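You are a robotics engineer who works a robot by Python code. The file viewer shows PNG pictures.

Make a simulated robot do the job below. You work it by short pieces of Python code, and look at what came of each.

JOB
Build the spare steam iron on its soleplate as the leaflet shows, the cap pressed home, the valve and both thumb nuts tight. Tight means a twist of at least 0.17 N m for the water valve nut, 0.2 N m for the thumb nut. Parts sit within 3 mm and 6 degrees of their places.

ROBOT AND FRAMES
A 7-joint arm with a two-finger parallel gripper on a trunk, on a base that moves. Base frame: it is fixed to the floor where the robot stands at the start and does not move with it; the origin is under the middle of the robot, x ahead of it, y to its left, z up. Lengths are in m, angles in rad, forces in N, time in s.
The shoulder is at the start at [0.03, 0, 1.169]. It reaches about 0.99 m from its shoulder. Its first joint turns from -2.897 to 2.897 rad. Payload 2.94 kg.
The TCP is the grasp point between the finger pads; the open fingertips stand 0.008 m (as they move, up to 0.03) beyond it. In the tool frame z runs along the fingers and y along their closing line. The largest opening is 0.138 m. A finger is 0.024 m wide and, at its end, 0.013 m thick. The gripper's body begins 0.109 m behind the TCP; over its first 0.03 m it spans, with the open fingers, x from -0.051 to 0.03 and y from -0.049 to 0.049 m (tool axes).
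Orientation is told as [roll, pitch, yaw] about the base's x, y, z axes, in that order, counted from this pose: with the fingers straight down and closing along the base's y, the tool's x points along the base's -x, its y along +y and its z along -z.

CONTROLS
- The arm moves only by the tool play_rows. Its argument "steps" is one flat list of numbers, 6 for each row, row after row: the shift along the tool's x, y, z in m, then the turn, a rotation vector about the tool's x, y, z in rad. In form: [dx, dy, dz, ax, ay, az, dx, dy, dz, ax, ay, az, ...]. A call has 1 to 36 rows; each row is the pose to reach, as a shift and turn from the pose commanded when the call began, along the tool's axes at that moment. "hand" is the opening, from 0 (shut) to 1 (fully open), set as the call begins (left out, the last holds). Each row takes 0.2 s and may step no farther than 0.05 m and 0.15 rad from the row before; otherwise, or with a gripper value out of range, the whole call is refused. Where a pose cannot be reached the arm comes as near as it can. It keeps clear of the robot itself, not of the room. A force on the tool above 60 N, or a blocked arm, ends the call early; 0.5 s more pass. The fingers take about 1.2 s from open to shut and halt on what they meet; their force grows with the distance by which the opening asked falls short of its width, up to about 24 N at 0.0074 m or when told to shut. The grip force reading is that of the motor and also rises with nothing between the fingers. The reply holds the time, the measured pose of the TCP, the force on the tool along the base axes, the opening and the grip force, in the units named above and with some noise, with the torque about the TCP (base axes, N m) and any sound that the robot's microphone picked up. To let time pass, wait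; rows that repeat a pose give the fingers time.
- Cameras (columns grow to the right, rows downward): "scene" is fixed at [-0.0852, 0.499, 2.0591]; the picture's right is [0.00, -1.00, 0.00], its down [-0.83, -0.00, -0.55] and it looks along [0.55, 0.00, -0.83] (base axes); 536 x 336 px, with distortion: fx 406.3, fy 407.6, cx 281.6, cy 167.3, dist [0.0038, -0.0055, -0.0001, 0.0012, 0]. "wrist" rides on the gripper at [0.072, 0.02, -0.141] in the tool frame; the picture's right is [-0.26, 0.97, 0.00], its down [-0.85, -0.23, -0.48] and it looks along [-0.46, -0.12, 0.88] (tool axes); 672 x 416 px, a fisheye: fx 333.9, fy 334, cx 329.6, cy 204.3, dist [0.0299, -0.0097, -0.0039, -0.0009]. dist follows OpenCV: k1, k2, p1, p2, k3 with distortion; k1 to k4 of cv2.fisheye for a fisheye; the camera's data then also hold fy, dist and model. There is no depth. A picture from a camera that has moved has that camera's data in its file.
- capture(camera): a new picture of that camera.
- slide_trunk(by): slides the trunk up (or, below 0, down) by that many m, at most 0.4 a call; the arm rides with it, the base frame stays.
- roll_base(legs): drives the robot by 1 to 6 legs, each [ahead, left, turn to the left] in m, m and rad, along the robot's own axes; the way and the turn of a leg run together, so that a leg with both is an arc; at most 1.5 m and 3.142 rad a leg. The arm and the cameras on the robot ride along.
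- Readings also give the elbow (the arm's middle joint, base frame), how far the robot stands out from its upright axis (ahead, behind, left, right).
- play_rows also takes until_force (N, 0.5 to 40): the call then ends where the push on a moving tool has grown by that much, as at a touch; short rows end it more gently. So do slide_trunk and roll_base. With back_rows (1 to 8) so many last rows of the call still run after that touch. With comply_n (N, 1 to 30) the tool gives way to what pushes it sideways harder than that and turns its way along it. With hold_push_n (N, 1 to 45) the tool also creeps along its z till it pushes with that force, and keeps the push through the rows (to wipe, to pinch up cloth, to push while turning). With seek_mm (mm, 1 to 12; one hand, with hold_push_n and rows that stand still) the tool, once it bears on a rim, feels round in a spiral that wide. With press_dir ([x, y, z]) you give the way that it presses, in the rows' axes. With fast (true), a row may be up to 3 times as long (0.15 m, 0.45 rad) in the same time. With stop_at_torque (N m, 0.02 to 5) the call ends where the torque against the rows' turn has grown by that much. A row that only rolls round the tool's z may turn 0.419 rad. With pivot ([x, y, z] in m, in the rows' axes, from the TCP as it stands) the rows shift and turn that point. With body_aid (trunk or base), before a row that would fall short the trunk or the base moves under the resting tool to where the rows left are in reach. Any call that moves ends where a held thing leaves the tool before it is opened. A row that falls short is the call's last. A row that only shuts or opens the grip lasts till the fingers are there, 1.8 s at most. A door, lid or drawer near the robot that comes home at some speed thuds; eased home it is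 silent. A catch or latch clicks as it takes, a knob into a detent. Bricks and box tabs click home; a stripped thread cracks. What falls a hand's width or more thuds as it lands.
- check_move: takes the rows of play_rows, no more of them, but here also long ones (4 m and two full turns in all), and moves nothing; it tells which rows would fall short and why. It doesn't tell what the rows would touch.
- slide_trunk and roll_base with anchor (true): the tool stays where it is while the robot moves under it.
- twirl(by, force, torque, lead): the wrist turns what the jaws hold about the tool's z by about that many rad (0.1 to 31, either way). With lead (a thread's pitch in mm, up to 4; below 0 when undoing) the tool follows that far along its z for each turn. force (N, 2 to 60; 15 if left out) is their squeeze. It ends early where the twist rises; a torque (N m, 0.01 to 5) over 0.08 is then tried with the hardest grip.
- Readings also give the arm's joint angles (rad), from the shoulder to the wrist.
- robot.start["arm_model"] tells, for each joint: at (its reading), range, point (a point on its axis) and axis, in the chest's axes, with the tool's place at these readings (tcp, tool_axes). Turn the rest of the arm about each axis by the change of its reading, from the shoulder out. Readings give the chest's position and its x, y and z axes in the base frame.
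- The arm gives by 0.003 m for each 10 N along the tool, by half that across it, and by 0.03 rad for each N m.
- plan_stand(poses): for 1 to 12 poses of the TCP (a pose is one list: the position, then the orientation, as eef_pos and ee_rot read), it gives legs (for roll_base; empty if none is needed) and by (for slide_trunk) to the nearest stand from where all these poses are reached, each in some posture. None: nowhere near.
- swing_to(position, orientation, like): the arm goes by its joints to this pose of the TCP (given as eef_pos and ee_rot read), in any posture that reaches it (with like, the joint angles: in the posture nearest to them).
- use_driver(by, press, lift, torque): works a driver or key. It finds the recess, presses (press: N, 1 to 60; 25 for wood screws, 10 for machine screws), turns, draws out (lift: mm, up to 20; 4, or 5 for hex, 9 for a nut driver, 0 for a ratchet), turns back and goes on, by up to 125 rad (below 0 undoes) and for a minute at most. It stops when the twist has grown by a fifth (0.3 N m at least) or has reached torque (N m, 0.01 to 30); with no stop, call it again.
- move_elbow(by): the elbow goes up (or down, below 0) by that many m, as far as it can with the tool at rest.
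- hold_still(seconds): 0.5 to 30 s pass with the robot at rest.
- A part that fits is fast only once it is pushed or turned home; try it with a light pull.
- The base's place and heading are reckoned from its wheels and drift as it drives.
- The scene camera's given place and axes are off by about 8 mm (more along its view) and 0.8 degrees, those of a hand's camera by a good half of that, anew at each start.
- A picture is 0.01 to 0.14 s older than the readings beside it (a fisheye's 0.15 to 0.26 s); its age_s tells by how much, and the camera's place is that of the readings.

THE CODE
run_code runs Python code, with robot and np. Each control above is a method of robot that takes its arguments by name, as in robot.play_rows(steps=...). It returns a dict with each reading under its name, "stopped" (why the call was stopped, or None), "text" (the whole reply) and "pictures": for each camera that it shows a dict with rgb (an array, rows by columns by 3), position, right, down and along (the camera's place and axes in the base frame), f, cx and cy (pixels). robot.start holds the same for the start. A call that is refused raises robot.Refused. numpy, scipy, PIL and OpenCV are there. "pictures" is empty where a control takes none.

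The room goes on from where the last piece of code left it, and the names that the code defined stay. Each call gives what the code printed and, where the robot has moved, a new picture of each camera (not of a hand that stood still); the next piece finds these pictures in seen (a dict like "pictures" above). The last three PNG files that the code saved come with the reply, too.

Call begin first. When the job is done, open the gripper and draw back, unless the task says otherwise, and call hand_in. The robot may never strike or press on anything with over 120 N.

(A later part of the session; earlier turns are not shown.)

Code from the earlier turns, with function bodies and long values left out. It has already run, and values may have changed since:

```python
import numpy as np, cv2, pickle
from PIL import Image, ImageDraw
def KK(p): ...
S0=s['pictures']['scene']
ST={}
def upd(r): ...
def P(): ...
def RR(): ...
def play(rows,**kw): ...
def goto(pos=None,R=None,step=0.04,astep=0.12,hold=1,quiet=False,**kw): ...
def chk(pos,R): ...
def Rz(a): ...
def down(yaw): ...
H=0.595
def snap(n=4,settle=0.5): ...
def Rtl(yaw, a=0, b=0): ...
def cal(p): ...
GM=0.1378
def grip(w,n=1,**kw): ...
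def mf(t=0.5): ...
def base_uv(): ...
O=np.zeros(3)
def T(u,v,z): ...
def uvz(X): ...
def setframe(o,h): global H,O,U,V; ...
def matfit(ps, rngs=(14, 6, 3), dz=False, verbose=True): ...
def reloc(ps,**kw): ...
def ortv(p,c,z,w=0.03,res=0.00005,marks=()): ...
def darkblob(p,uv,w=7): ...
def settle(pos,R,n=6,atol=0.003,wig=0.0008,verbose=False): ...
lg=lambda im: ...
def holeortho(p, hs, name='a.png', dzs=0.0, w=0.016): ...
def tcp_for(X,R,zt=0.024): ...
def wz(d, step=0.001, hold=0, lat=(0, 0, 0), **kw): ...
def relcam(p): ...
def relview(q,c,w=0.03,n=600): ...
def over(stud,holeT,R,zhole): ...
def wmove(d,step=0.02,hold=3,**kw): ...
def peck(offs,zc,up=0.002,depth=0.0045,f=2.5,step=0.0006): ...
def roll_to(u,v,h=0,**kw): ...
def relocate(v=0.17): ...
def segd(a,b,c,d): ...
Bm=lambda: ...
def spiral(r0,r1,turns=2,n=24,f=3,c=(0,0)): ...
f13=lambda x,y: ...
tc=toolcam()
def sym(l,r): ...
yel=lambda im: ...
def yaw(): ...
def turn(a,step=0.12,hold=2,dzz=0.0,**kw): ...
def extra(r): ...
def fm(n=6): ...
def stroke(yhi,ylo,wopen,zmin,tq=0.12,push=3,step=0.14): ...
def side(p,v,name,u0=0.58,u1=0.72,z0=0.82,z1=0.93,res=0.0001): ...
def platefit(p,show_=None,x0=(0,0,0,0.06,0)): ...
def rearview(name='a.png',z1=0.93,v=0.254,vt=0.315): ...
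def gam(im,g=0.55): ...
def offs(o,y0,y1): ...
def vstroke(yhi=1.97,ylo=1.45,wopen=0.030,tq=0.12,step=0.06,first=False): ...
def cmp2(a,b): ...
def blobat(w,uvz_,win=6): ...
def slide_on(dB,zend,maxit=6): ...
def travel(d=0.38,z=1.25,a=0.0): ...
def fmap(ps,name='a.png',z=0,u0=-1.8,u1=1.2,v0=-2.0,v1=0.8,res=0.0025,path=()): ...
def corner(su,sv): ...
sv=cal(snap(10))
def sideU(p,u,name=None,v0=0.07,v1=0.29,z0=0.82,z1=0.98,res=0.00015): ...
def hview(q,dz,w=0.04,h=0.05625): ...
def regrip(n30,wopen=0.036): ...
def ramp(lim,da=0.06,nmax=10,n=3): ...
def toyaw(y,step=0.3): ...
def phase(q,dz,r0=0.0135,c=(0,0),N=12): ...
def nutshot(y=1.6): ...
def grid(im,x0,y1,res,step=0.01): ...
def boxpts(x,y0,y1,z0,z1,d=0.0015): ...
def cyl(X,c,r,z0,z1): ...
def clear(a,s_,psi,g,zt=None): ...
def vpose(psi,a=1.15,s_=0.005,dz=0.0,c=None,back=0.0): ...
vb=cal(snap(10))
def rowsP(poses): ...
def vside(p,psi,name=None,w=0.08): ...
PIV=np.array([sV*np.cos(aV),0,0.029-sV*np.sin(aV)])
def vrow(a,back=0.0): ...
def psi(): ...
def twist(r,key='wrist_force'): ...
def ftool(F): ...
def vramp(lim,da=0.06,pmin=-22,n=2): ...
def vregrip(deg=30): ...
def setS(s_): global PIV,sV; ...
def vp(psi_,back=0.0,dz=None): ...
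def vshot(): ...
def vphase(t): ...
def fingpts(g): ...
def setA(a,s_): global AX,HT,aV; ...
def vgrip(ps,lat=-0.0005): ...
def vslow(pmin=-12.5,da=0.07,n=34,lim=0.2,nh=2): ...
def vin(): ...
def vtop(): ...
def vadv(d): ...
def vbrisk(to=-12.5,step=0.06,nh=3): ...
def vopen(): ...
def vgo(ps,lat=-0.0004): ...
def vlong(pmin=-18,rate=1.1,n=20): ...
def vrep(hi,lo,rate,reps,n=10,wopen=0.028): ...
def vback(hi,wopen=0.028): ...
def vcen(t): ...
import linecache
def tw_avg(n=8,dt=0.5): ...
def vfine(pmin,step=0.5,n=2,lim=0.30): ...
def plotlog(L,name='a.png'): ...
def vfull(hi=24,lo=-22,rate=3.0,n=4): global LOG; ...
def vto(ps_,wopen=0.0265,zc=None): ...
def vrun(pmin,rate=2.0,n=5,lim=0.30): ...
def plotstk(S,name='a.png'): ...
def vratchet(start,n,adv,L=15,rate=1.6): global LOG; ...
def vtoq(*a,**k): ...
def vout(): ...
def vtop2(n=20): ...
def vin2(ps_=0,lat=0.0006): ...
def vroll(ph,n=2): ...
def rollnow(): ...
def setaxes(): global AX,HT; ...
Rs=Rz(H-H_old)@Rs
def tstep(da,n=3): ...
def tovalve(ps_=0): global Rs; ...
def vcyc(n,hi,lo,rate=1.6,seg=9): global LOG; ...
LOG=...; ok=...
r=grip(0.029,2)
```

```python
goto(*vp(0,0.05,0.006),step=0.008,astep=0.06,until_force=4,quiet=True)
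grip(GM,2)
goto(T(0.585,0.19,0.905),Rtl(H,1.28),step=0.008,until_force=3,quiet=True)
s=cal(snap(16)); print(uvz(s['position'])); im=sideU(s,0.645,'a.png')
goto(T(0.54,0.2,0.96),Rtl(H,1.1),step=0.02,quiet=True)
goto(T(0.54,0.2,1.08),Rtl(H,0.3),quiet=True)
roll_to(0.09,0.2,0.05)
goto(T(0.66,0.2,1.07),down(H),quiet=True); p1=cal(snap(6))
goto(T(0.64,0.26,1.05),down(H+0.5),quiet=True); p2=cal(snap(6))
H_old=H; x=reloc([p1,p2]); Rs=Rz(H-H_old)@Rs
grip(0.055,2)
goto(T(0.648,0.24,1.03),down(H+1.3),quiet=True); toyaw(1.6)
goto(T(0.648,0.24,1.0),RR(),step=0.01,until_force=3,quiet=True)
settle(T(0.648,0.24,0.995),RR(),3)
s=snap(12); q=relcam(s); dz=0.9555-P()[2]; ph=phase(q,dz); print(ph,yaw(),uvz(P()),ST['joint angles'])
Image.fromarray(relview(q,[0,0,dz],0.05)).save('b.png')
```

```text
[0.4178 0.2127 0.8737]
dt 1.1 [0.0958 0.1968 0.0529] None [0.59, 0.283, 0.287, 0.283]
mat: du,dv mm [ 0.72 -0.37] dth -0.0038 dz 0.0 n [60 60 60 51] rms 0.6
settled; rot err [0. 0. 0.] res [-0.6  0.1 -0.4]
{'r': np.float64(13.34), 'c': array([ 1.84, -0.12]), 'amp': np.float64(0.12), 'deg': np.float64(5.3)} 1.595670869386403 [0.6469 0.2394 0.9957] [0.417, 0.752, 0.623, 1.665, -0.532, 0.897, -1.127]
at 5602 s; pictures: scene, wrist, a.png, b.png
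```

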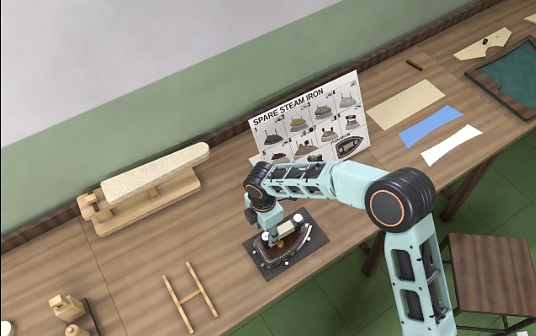

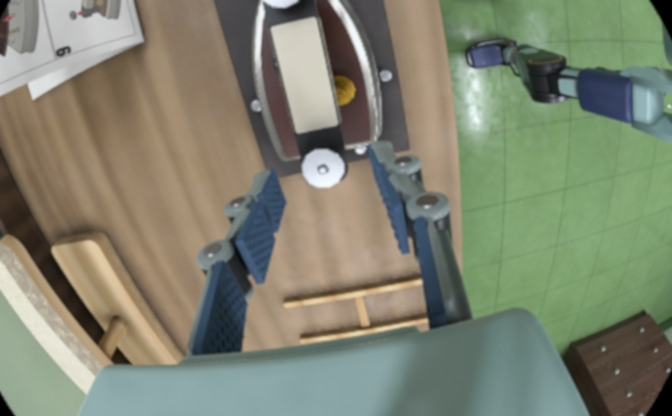

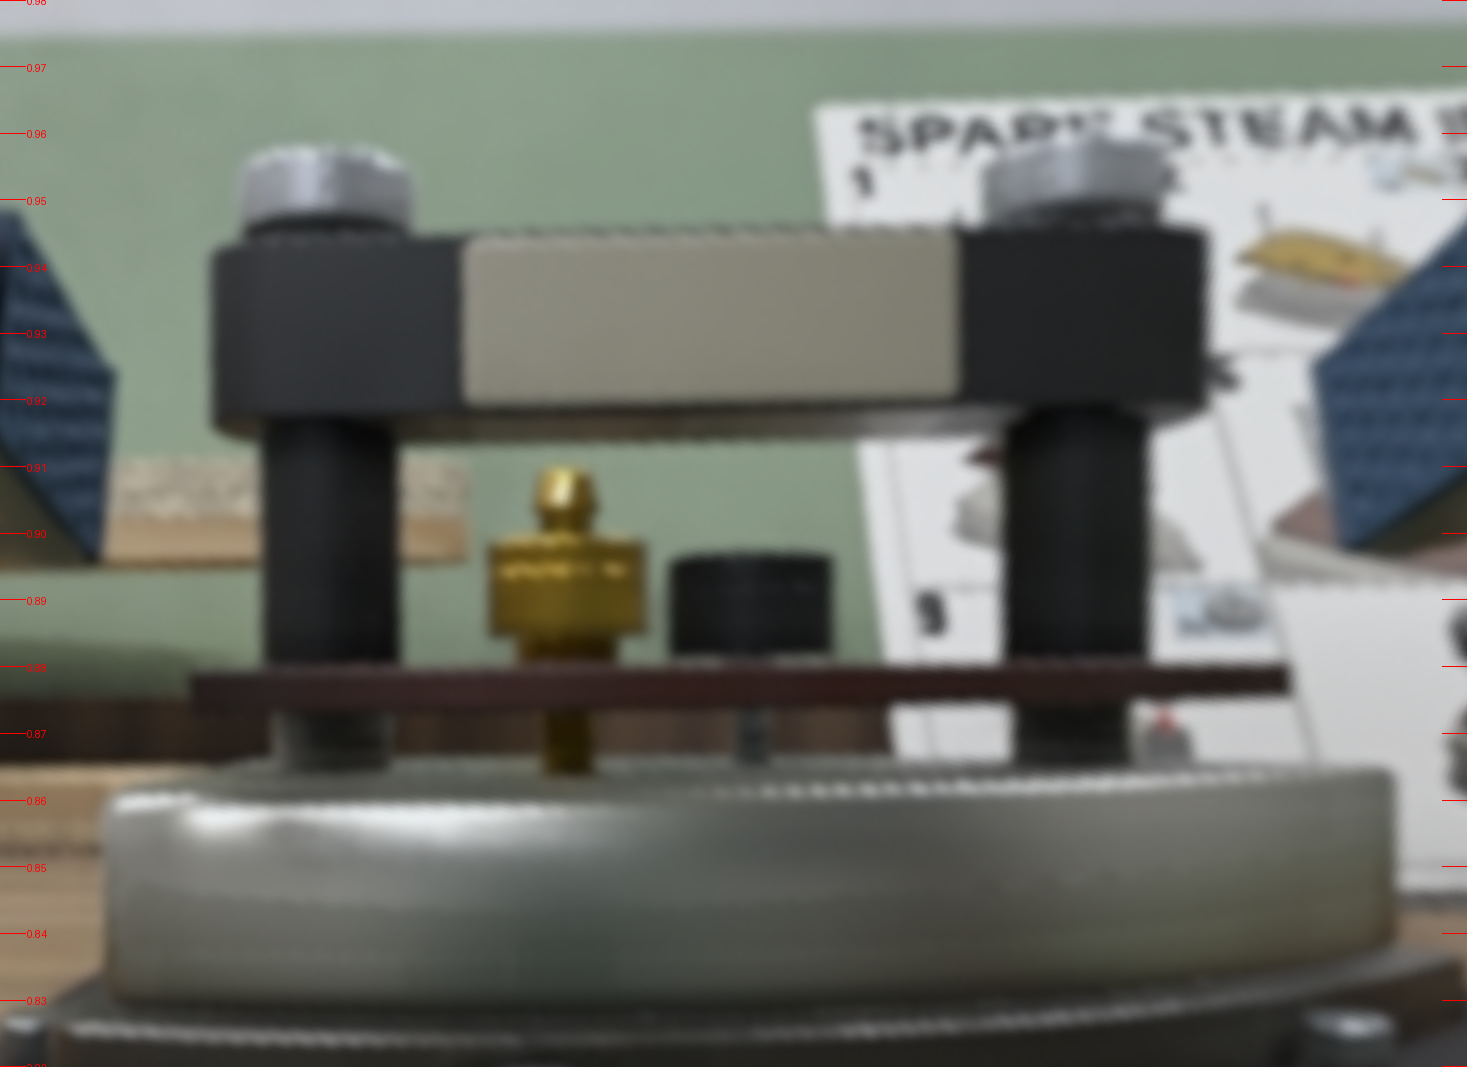

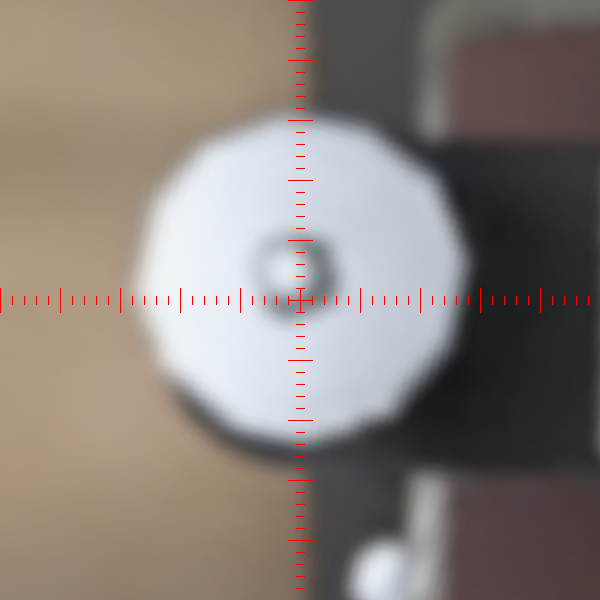

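```python
for k_,v_ in list(globals().items()):
    if isinstance(v_,dict) and 'rgb' in v_ and 'along' in v_:
        al=np.array(v_['along']); ps_=np.array(v_['position'])
        if ps_[2]<1.02: print(k_,np.round(ps_,3),np.round(al,2))
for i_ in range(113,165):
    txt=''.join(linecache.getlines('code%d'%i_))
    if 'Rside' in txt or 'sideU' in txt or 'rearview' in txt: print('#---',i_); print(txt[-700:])
```

```text
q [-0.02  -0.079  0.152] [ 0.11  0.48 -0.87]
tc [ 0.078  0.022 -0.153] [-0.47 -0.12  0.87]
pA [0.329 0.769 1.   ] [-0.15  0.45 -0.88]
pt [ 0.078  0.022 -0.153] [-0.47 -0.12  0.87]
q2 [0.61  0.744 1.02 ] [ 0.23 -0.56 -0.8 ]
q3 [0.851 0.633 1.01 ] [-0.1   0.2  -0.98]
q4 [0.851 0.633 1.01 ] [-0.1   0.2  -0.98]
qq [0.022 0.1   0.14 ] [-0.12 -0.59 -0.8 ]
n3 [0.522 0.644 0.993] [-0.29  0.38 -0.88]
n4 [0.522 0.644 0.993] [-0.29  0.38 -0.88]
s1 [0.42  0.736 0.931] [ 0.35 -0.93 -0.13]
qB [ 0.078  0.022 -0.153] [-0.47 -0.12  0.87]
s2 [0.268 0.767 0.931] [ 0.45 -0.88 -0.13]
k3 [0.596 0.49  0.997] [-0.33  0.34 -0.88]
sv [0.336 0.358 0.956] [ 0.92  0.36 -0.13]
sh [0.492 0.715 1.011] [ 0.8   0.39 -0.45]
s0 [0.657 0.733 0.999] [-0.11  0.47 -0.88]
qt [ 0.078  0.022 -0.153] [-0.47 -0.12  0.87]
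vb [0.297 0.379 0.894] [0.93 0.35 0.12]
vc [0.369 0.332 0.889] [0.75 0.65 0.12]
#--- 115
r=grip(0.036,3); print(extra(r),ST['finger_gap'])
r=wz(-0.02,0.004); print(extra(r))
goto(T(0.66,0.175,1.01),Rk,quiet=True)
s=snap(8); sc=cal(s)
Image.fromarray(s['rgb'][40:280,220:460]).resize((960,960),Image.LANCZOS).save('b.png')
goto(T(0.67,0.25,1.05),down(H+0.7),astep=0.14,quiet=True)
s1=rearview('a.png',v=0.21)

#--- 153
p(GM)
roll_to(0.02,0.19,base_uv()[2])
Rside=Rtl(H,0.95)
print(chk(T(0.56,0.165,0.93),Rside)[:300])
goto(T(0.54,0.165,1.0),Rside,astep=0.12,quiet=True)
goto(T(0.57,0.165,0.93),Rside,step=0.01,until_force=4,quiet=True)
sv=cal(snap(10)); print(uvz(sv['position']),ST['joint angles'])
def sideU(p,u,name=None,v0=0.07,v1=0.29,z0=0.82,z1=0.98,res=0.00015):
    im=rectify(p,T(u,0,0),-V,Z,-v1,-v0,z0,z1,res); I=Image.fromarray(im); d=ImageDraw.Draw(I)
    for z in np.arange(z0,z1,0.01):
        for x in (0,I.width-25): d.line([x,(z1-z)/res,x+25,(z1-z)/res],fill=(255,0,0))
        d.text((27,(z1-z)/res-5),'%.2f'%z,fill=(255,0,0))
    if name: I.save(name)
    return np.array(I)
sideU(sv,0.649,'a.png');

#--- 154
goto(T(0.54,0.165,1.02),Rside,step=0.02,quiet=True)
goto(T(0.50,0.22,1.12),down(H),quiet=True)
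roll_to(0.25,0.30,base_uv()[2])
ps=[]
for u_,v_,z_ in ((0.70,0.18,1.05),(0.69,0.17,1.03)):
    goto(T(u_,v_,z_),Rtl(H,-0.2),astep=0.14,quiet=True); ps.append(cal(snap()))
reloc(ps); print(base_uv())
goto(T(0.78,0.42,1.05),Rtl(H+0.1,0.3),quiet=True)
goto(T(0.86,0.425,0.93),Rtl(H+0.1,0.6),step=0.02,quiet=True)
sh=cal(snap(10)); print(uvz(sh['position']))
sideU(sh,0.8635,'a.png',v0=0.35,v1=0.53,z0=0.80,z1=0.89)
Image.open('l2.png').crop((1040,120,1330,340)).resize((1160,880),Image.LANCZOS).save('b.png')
at 5602 s; pictures: none, as the robot has not moved
```

```python
Image.open('a.png').save('now_side.png')
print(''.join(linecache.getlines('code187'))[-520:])
Osave,Hsave=O.copy(),H
outs=[]
try:
    for nm_,p_,a_,tcp_uv in (('sv',sv,0.95,(0.57,0.165)),('vb',vb,1.2,(0.6298+0.005-0.06-0.029*np.sin(1.2),0.2046))):
        Rc=np.array([p_['right'],p_['down'],p_['along']]).T
        Rtool=Rc@np.array([tc['right'],tc['down'],tc['along']])
        tcp=np.array(p_['position'])-Rtool@np.array(tc['position'])
        h_=np.arctan2(Rtool[1,2],Rtool[0,2]); Uo=np.array([np.cos(h_),np.sin(h_),0]); Vo=np.array([-np.sin(h_),np.cos(h_),0])
        Oo=tcp-tcp_uv[0]*Uo-tcp_uv[1]*Vo; setframe(Oo,h_); print(nm_,h_,tcp[2],uvz(p_['position']))
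        outs.append(sideU(p_,0.649,None,v0=0.11,v1=0.26,z0=0.855,z1=0.92,res=0.00011))
finally:
    setframe(Osave,Hsave)
Image.fromarray(gam(np.vstack(outs),0.7)).save('b.png')
```

```text
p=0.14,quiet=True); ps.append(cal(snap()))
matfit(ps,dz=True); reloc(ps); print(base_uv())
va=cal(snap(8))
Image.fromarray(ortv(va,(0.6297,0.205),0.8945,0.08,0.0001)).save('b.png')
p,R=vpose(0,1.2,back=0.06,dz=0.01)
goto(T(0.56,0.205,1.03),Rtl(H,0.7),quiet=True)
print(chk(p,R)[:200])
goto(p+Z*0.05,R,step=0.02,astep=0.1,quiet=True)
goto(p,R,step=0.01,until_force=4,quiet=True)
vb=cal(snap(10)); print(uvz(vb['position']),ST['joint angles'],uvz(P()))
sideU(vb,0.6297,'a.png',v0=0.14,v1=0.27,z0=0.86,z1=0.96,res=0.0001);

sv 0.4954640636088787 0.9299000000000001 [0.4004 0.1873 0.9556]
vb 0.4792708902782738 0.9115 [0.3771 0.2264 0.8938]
at 5602 s; pictures: now_side.png, b.png
```

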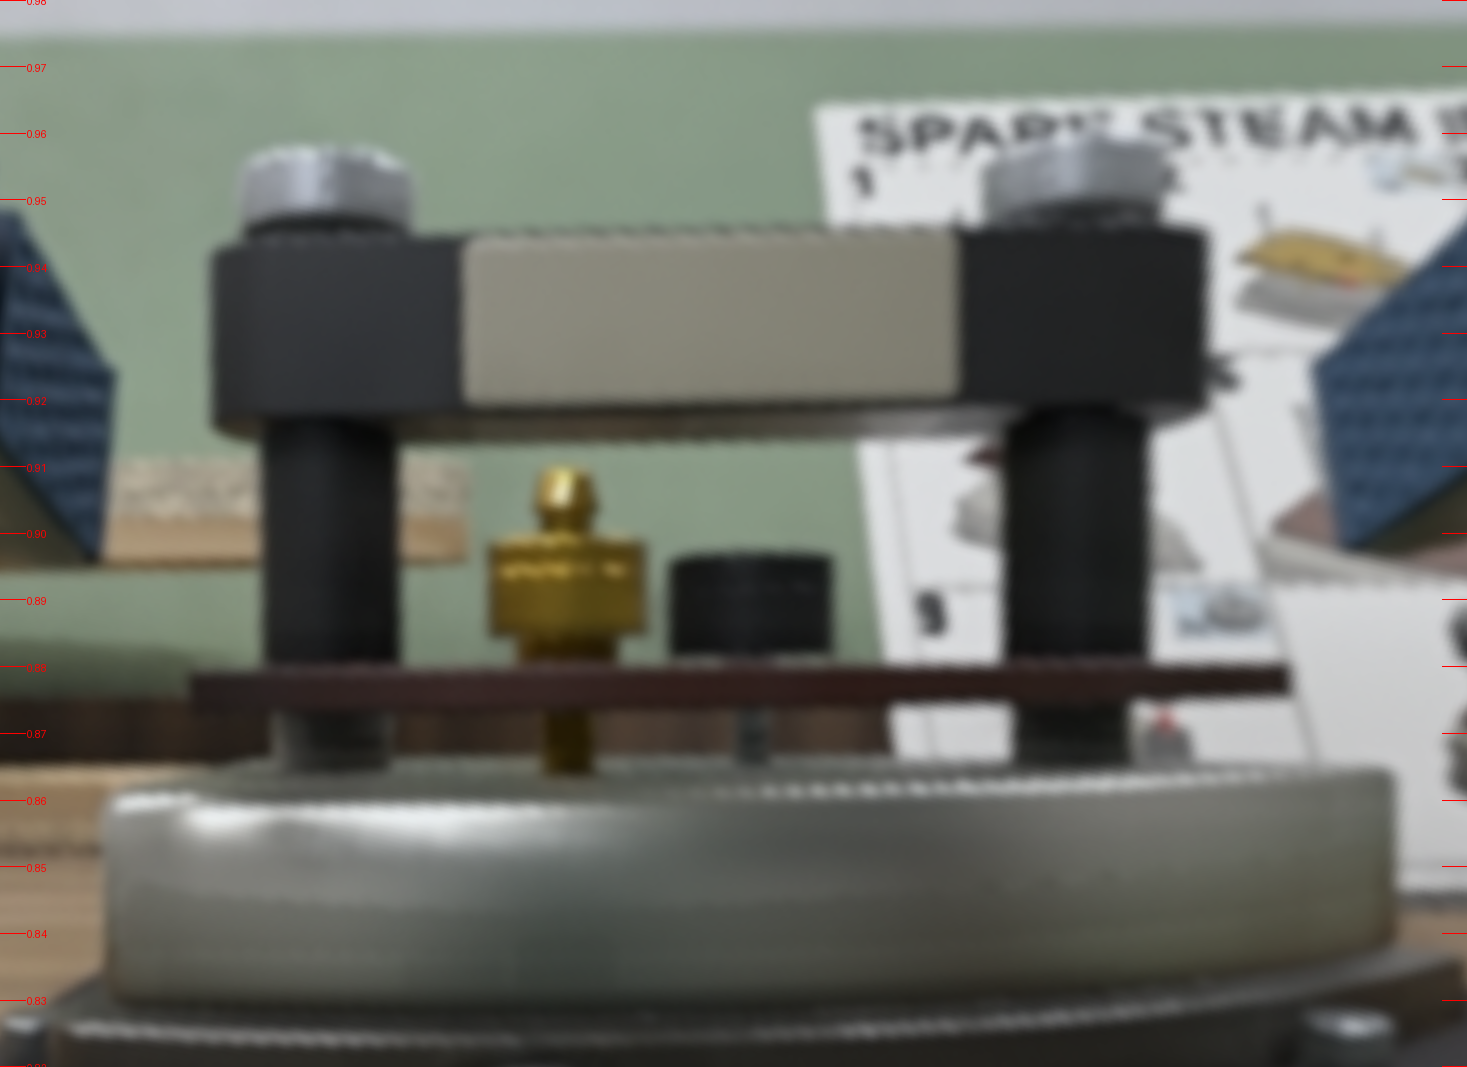

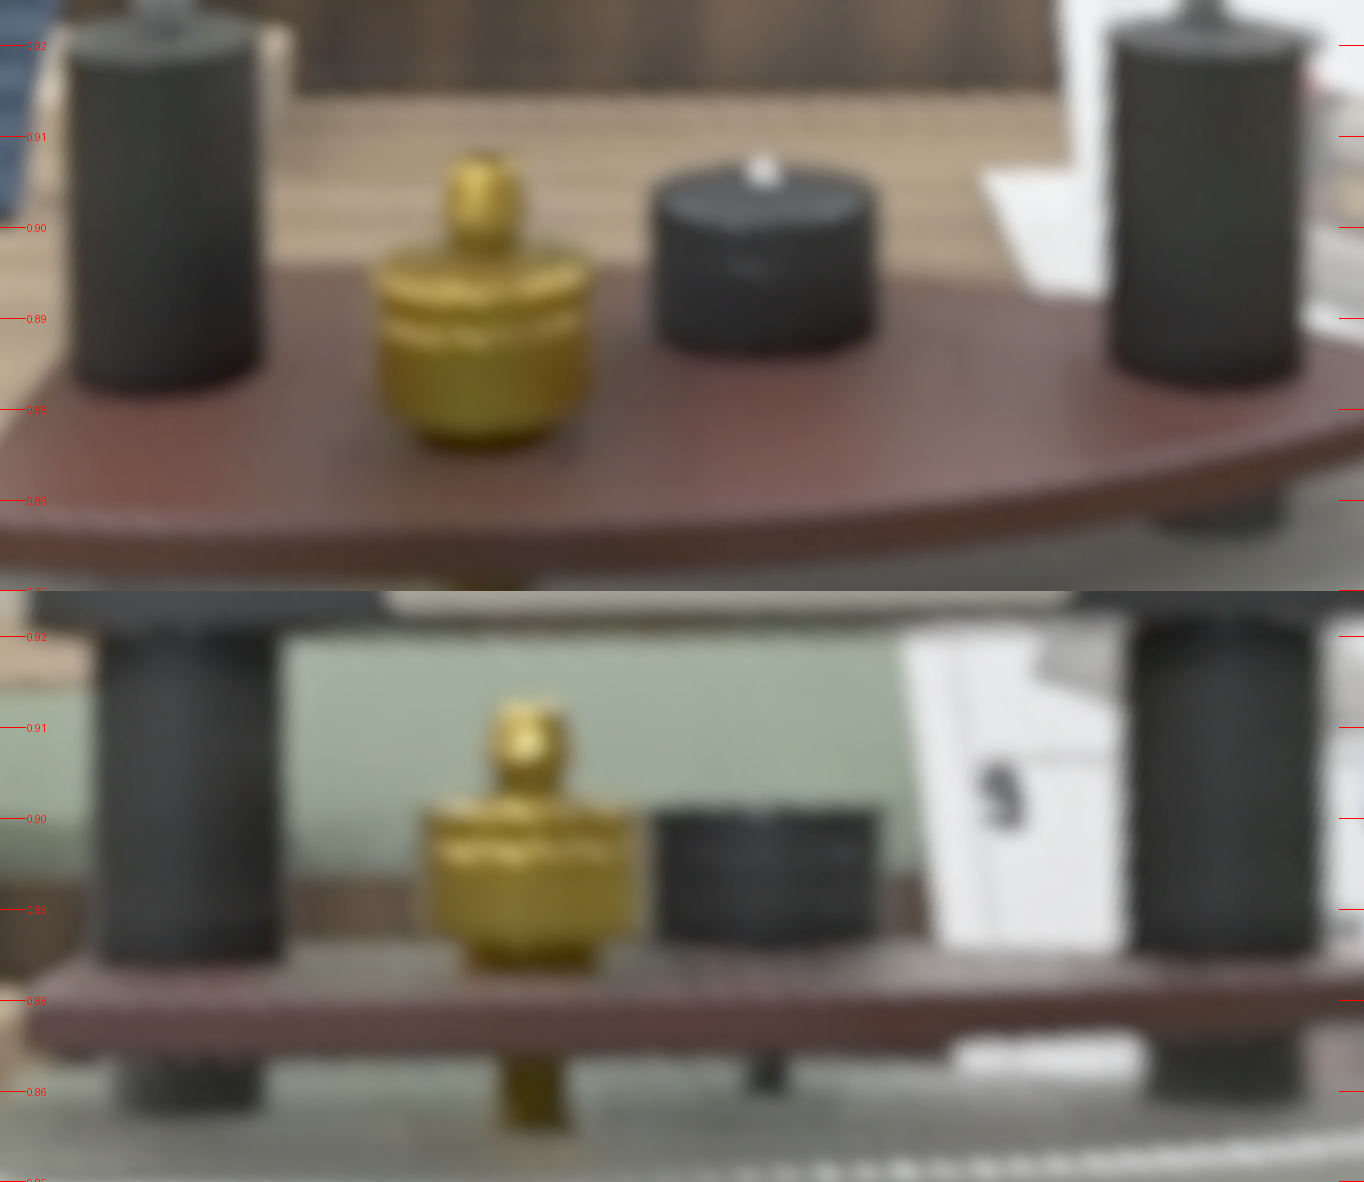

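```python
wmove([0.0016,-0.0001,0],hold=1)
toyaw(np.radians(102))
r=wz(P()[2]-0.9765,0.003,until_force=3)
r=grip(0.0,4); F=mf(0.5); print(ST['finger_gap'],F,extra(r))
if np.hypot(*F[:2])>1.5: play([list(np.r_[RR().T@(np.r_[F[:2],0]/9000),0,0,0])])
M=0
for k in range(40):
    M,bad=tstep(0.6 if M>0.16 else 1.0,2)
    if bad or M>0.31: break
print(fm(4))
```

```text
wz [0.6514 0.2392 0.9768] F [-0.2, -0.2, 0.4] M [0.01, 0.03, -0.02] gap 0.0549 
0.0268 [-0.64 -0.2   0.37] 
yaw 101.4 M 0.075 (moving 0.19) [-0.  -0.1 -0.1] 0.0268  
yaw 100.4 M 0.060 (moving 0.19) [ 0.1 -0.2 -0. ] 0.0268  
yaw 99.6 M 0.225 (moving 0.23) [ 0.3 -0.1 -0. ] 0.0268  
yaw 99.1 M 0.240 (moving 0.22) [-0.1 -0.4  0.2] 0.0268  
yaw 98.4 M 0.185 (moving 0.20) [-0.2 -0.4  0.2] 0.0268  
yaw 97.5 M 0.205 (moving 0.21) [ 0.1 -0.2  0.1] 0.0268  
yaw 97.2 M 0.200 (moving 0.20) [ 0.   0.2 -0.1] 0.0268  
yaw 96.6 M 0.165 (moving 0.21) [ 0.5 -0.2  0. ] 0.0268  
yaw 95.7 M 0.185 (moving 0.21) [0.6 0.1 0.3] 0.0268  
yaw 95.3 M 0.180 (moving 0.17) [-0.2 -0.   0. ] 0.0268  
yaw 94.5 M 0.155 (moving 0.20) [ 0.2 -0.1  0.1] 0.0268  
yaw 93.8 M 0.145 (moving 0.15) [-0.3 -0.1 -0. ] 0.0268  
yaw 92.5 M 0.135 (moving 0.15) [ 0.4 -0.1 -0.3] 0.0268  
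yaw 91.7 M 0.140 (moving 0.19) [ 0.  -0.1 -0.1] 0.0268  
yaw 90.6 M 0.115 (moving 0.13) [-0.1  0.3  0. ] 0.0268  
yaw 89.7 M 0.130 (moving 0.14) [-0.1 -0.1  0.2] 0.0268  
yaw 88.5 M 0.075 (moving 0.11) [0.4 0.2 0.6] 0.0268  
yaw 87.5 M 0.070 (moving 0.10) [ 0.2  0.  -0.1] 0.0268  
yaw 86.4 M 0.060 (moving 0.09) [-0.2  0.1  0. ] 0.0268  
yaw 85.4 M 0.035 (moving 0.06) [-0.  -0.2  0.2] 0.0268  
yaw 84.5 M 0.065 (moving 0.04) [-0.5 -0.2 -0.1] 0.0268  
yaw 83.4 M 0.020 (moving 0.02) [-0.1  0.1 -0.2] 0.0264  
yaw 82.4 M 0.035 (moving 0.10) [-0.4  0.   0. ] 0.0264  
yaw 81.7 M 0.000 (moving 0.02) [ 0.  -0.3 -0. ] 0.0264  
yaw 80.4 M 0.005 (moving 0.03) [-0.3 -0.2  0.3] 0.0264  
yaw 79.5 M -0.015 (moving 0.03) [-0.1 -0.2  0.3] 0.0264  
yaw 78.4 M -0.015 (moving -0.02) [ 0.2 -0.3  0.4] 0.0264  
yaw 77.3 M -0.070 (moving -0.06) [-0.2  0.4 -0.3] 0.0264  
yaw 76.5 M -0.045 (moving -0.03) [-0.2 -0.3 -0.1] 0.0264  
yaw 75.4 M -0.060 (moving -0.08) [-0.4 -0.  -0.1] 0.0255  
yaw 74.2 M -0.060 (moving -0.08) [-0.4 -0.3  0. ] 0.0253  
yaw 73.5 M 0.020 (moving 0.07) [ 0.2 -0.1 -0.5] 0.0253  
yaw 72.5 M 0.070 (moving 0.10) [-0.4  0.   0.2] 0.0253  
yaw 71.5 M 0.060 (moving 0.19) [-0.2 -0.1 -0.3] 0.0249  
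yaw 70.6 M 0.190 (moving 0.21) [ 0.5 -0.3 -0.2] 0.0249  
yaw 70.1 M 0.250 (moving 0.29) [-0.1 -0.3  0.4] 0.025  
yaw 69.6 M 0.300 (moving 0.31) [ 0.3 -0.1 -0. ] 0.025  
yaw 69.0 M 0.340 (moving 0.40) [0.1 0.2 0.5] 0.025  
[ 0.26   0.042  0.038  0.008 -0.015  0.32 ]
at 5669 s; pictures: scene, wrist
```

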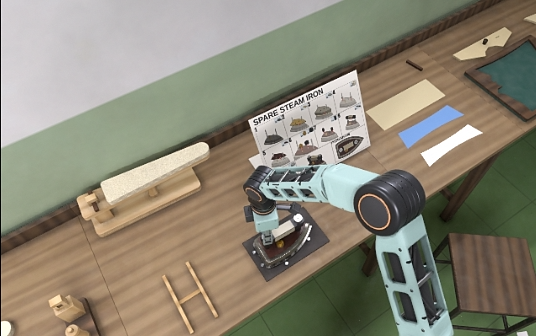

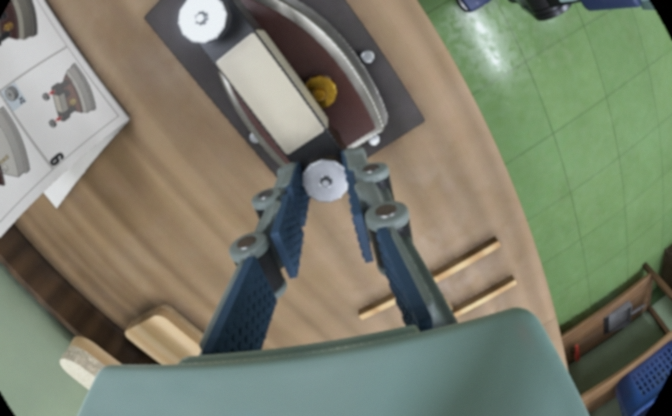

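```python
r=grip(0.04,2); print(extra(r)); grip(0.055,2)
wz(-0.035,0.008); toyaw(1.6)
goto(T(0.648,0.127,1.01),RR(),step=0.025,quiet=True)
settle(T(0.648,0.127,0.996),RR(),3)
s=snap(12); q=relcam(s); dz=0.9555-P()[2]; ph=phase(q,dz); print(ph,uvz(P()))
wmove([ph['c'][0]/1000,ph['c'][1]/1000,0],hold=1)
toyaw(np.radians(64.3))
r=wz(P()[2]-0.9765,0.003,until_force=3)
r=grip(0.0,4); F=mf(0.5); print(ST['finger_gap'],F,extra(r))
if np.hypot(*F[:2])>1.5: play([list(np.r_[RR().T@(np.r_[F[:2],0]/9000),0,0,0])])
for k in range(16):
    M,bad=tstep(0.5,2)
    if bad or M>0.30: break
print(fm(4))
```

```text
wz [0.6502 0.2392 1.0119] F [-0.2, 0.5, 0.5] M [0.0, -0.03, -0.02] gap 0.0556 
settled; rot err [0. 0. 0.] res [ 2.2  0.1 -0.2]
{'r': np.float64(13.45), 'c': array([-2.04,  0.13]), 'amp': np.float64(0.111), 'deg': np.float64(-2.6)} [0.6487 0.1269 0.9954]
wz [0.6459 0.1273 0.9756] F [0.1, -0.6, 0.4] M [0.0, 0.02, -0.03] gap 0.0553 
0.0252 [0.91 0.17 0.08] 
yaw 64.0 M 0.120 (moving 0.13) [-0.1 -0.1  0.3] 0.0252  
yaw 63.6 M 0.130 (moving 0.17) [ 0.3 -0.1 -0.3] 0.0252  
yaw 63.5 M 0.235 (moving 0.26) [ 0.4 -0.4  0.1] 0.0252  
yaw 62.8 M 0.300 (moving 0.31) [ 0.1  0.1 -0. ] 0.0252  
yaw 62.4 M 0.320 (moving 0.33) [ 0.2  0.4 -0. ] 0.0252  
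[-0.08   0.125  0.19  -0.01  -0.015  0.292]
at 5691 s; pictures: scene, wrist
```

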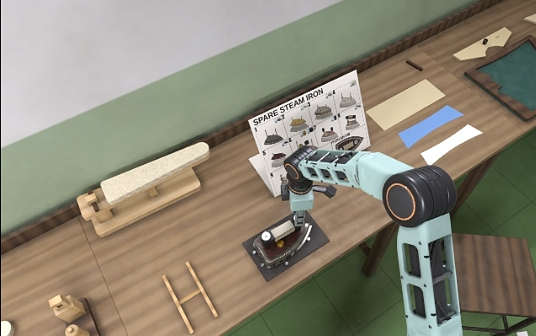

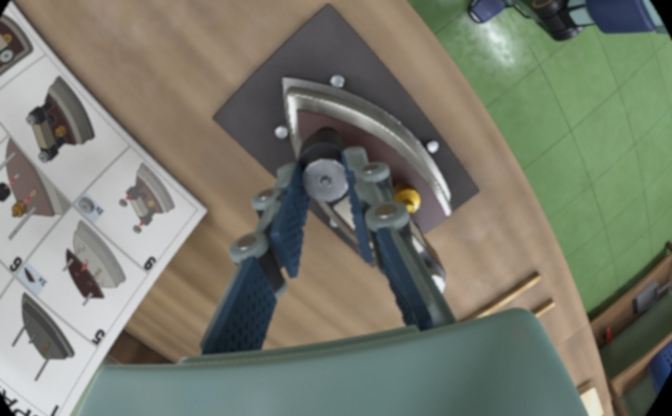

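```python
r=grip(0.04,2); print(extra(r)); grip(0.055,2)
wz(-0.06,0.01); grip(GM)
goto(T(0.70,0.19,1.05),down(H+2.0),astep=0.14,quiet=True); top=cal(snap(10))
goto(T(0.66,0.2,1.07),down(H),astep=0.14,quiet=True); p1=cal(snap(8)); matfit([p1,top])
goto(T(0.68,0.30,1.06),down(H-0.5),astep=0.14,quiet=True)
t_=chk(T(0.66,0.36,1.0),Rs); print(t_[:100])
if t_.startswith('every'): s1=rearview('a.png',z1=0.96,v=0.21)
A=Image.fromarray(gam(ortv(top,(0.652,0.18),0.895,0.2,0.00025),0.7))
L_img=Image.open('l2.png'); print(L_img.size)
A.save('b.png'); L_img.save('c.png')
```

```text
wz [0.6444 0.1277 1.0365] F [0.0, -0.5, -0.4] M [-0.02, 0.0, -0.01] gap 0.0551 
mat: du,dv mm [-1.15  0.4 ] dth 0.0003 dz 0.0 n [59 48 57 31] rms 0.3
every row is in reach
(1467, 701)
at 5718 s; pictures: scene, wrist, a.png, b.png, c.png
```

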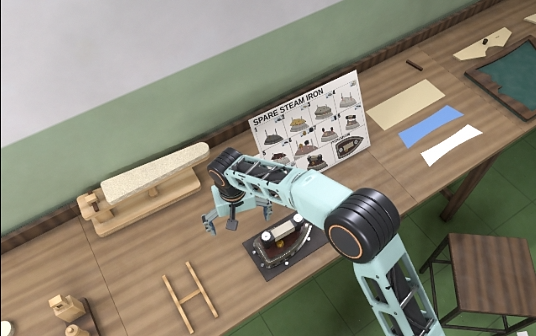

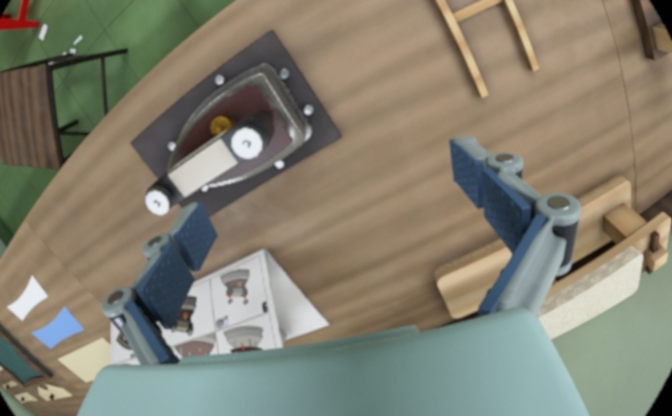

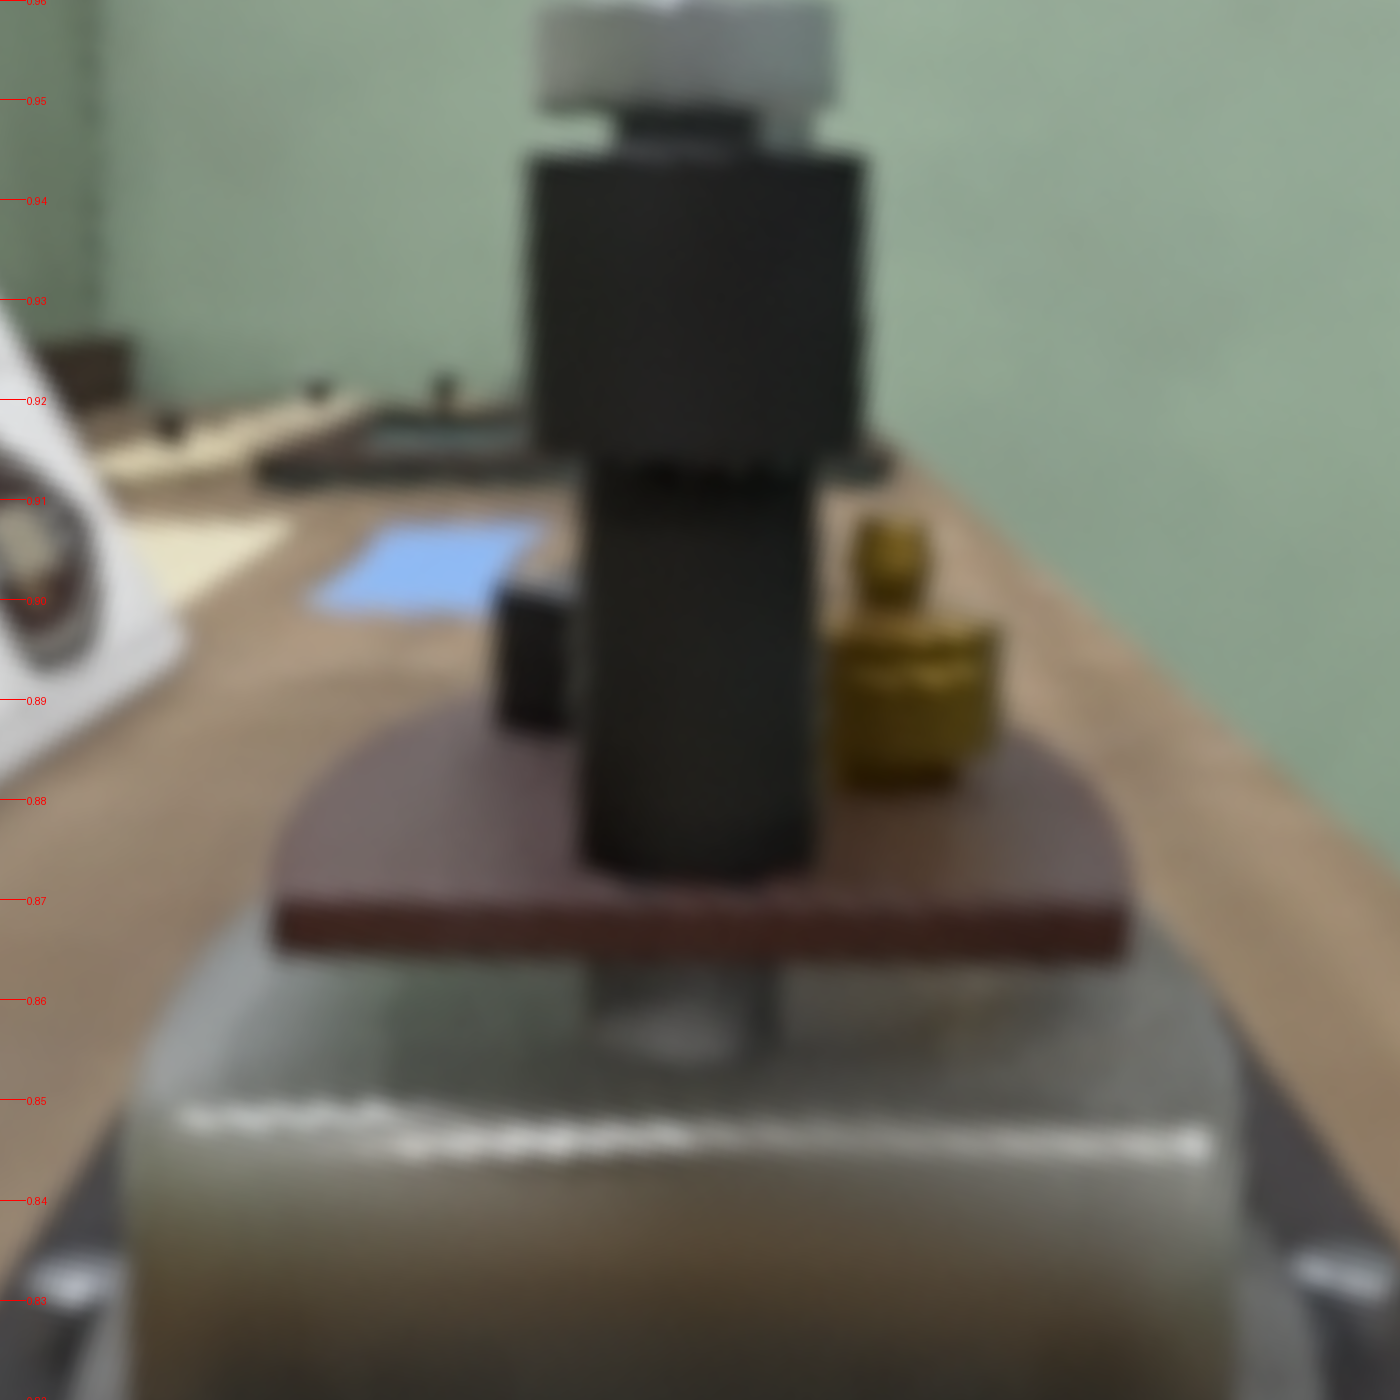

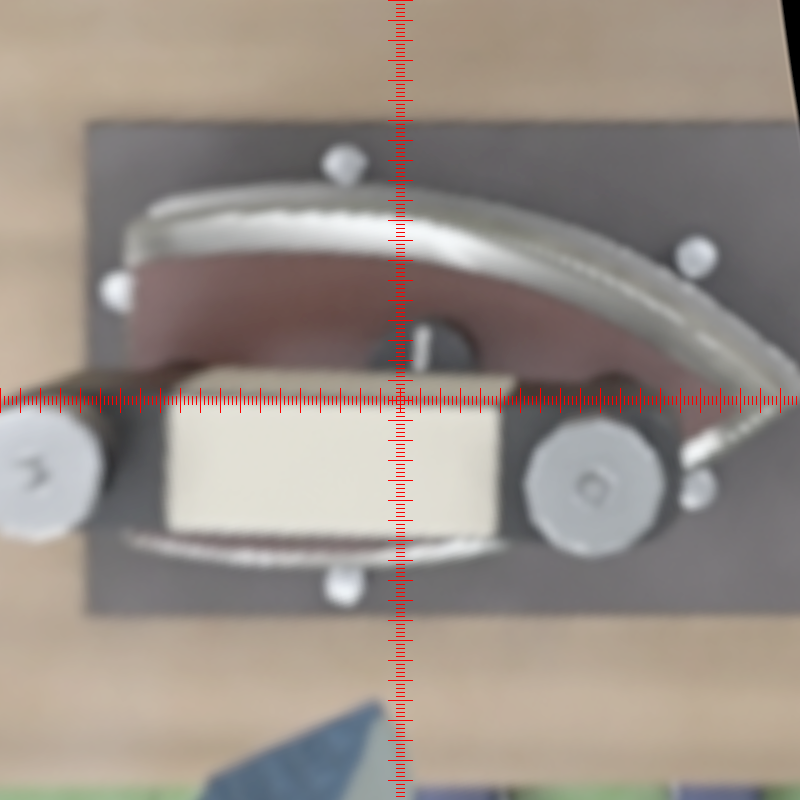

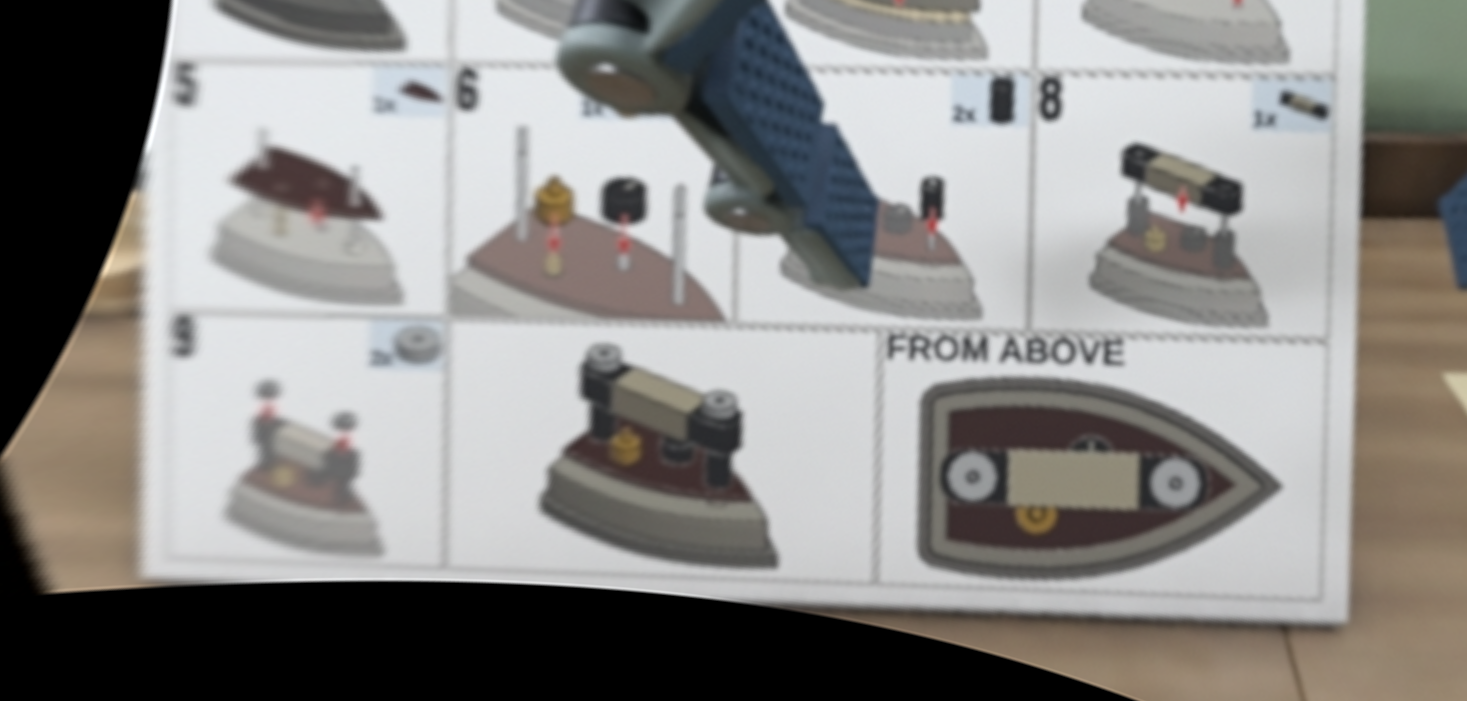

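```python
grip(GM)
goto(T(0.55,0.25,1.18),down(H),quiet=True)
r=roll_to(-0.06,0.2,base_uv()[2]); print(extra(r))
r=upd(robot.hold_still(seconds=1.0)); print(r['text']); print(uvz(P()))
sc=robot.capture(camera='scene')['pictures']['scene']
Image.fromarray(np.hstack([robot.start['pictures']['scene']['rgb'] if 'pictures' in robot.start else S0['rgb'],sc['rgb']])).resize((1608,504),Image.LANCZOS).save('a.png')
```

```text
dt 1.6 [-0.0625  0.1991  0.0537] None [0.509, 0.283, 0.288, 0.283]

time: 5722.3
eef_pos: [0.2991, 0.4091, 1.1792]
ee_rot: [0.002, 0.002, 0.466]
wrist_force: [-0.2, -0.3, 0.0]
mean force: [-0.09, -0.04, 0.24]
moment: [0.02, 0.01, 0.0]
finger_gap: 0.1373
grip_force: 0.0
joint angles: [0.211, 0.185, 0.314, 1.827, -0.061, 1.14, 0.185]
elbow: [0.0371, 0.2068, 1.5691]
trunk travel left (down, up): [-0.439, 0.014]
robot x, y, heading: [-0.0743, 0.1535, 0.526]
stands out: [0.51, 0.283, 0.288, 0.283]
chest position: [-0.0818, 0.1538, 1.2184]
chest axes: [[0.8648, 0.5022, 0.0], [-0.5022, 0.8648, 0.0], [0.0, 0.0, 1.0]]
[0.3939 0.2544 1.1792]
at 5722 s; pictures: scene, wrist, a.png
```

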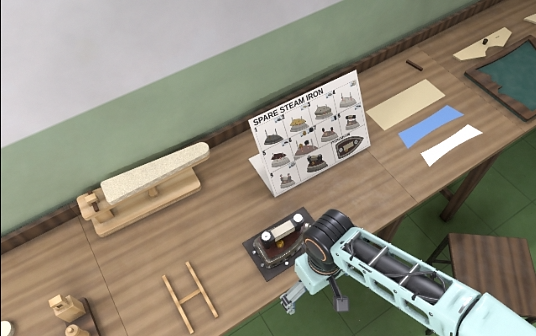

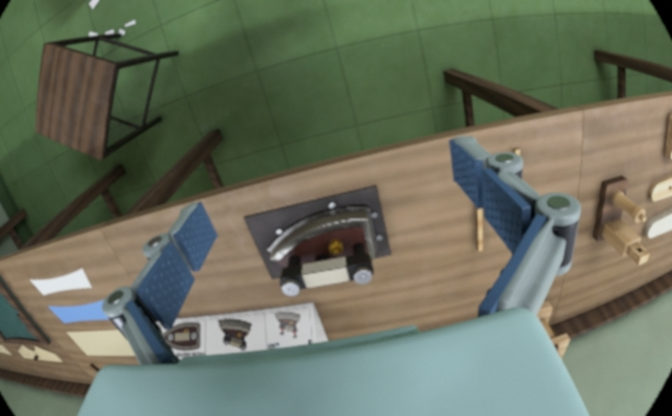

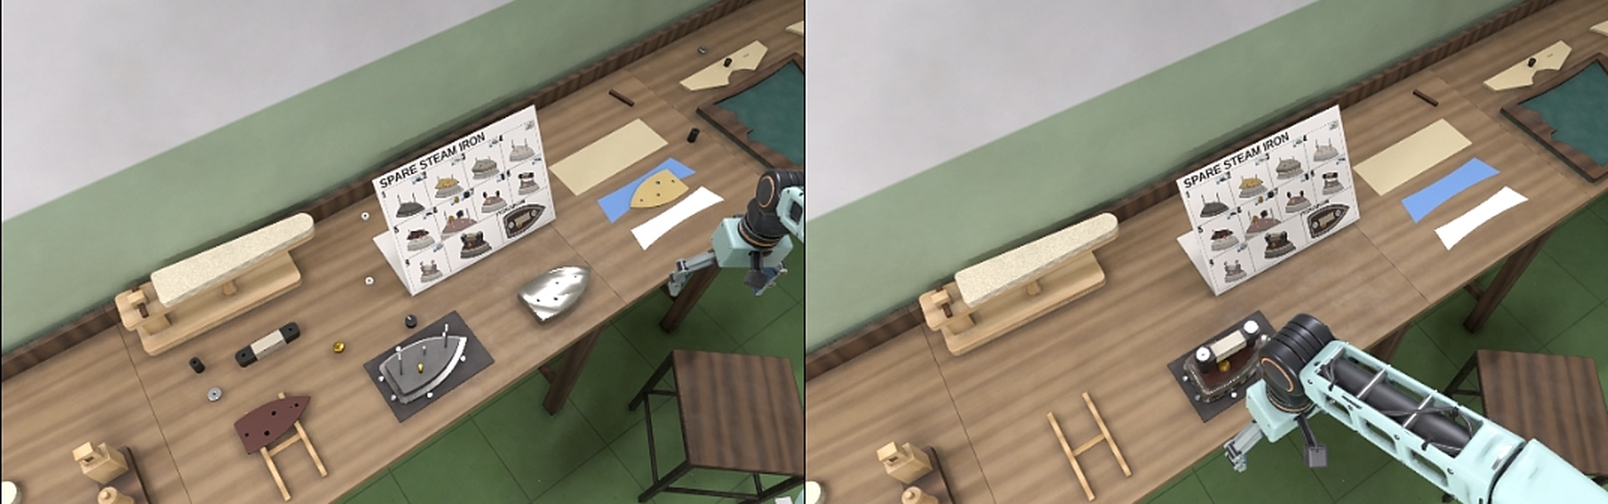

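Request:
hand_in()

```text
Handed in.
```

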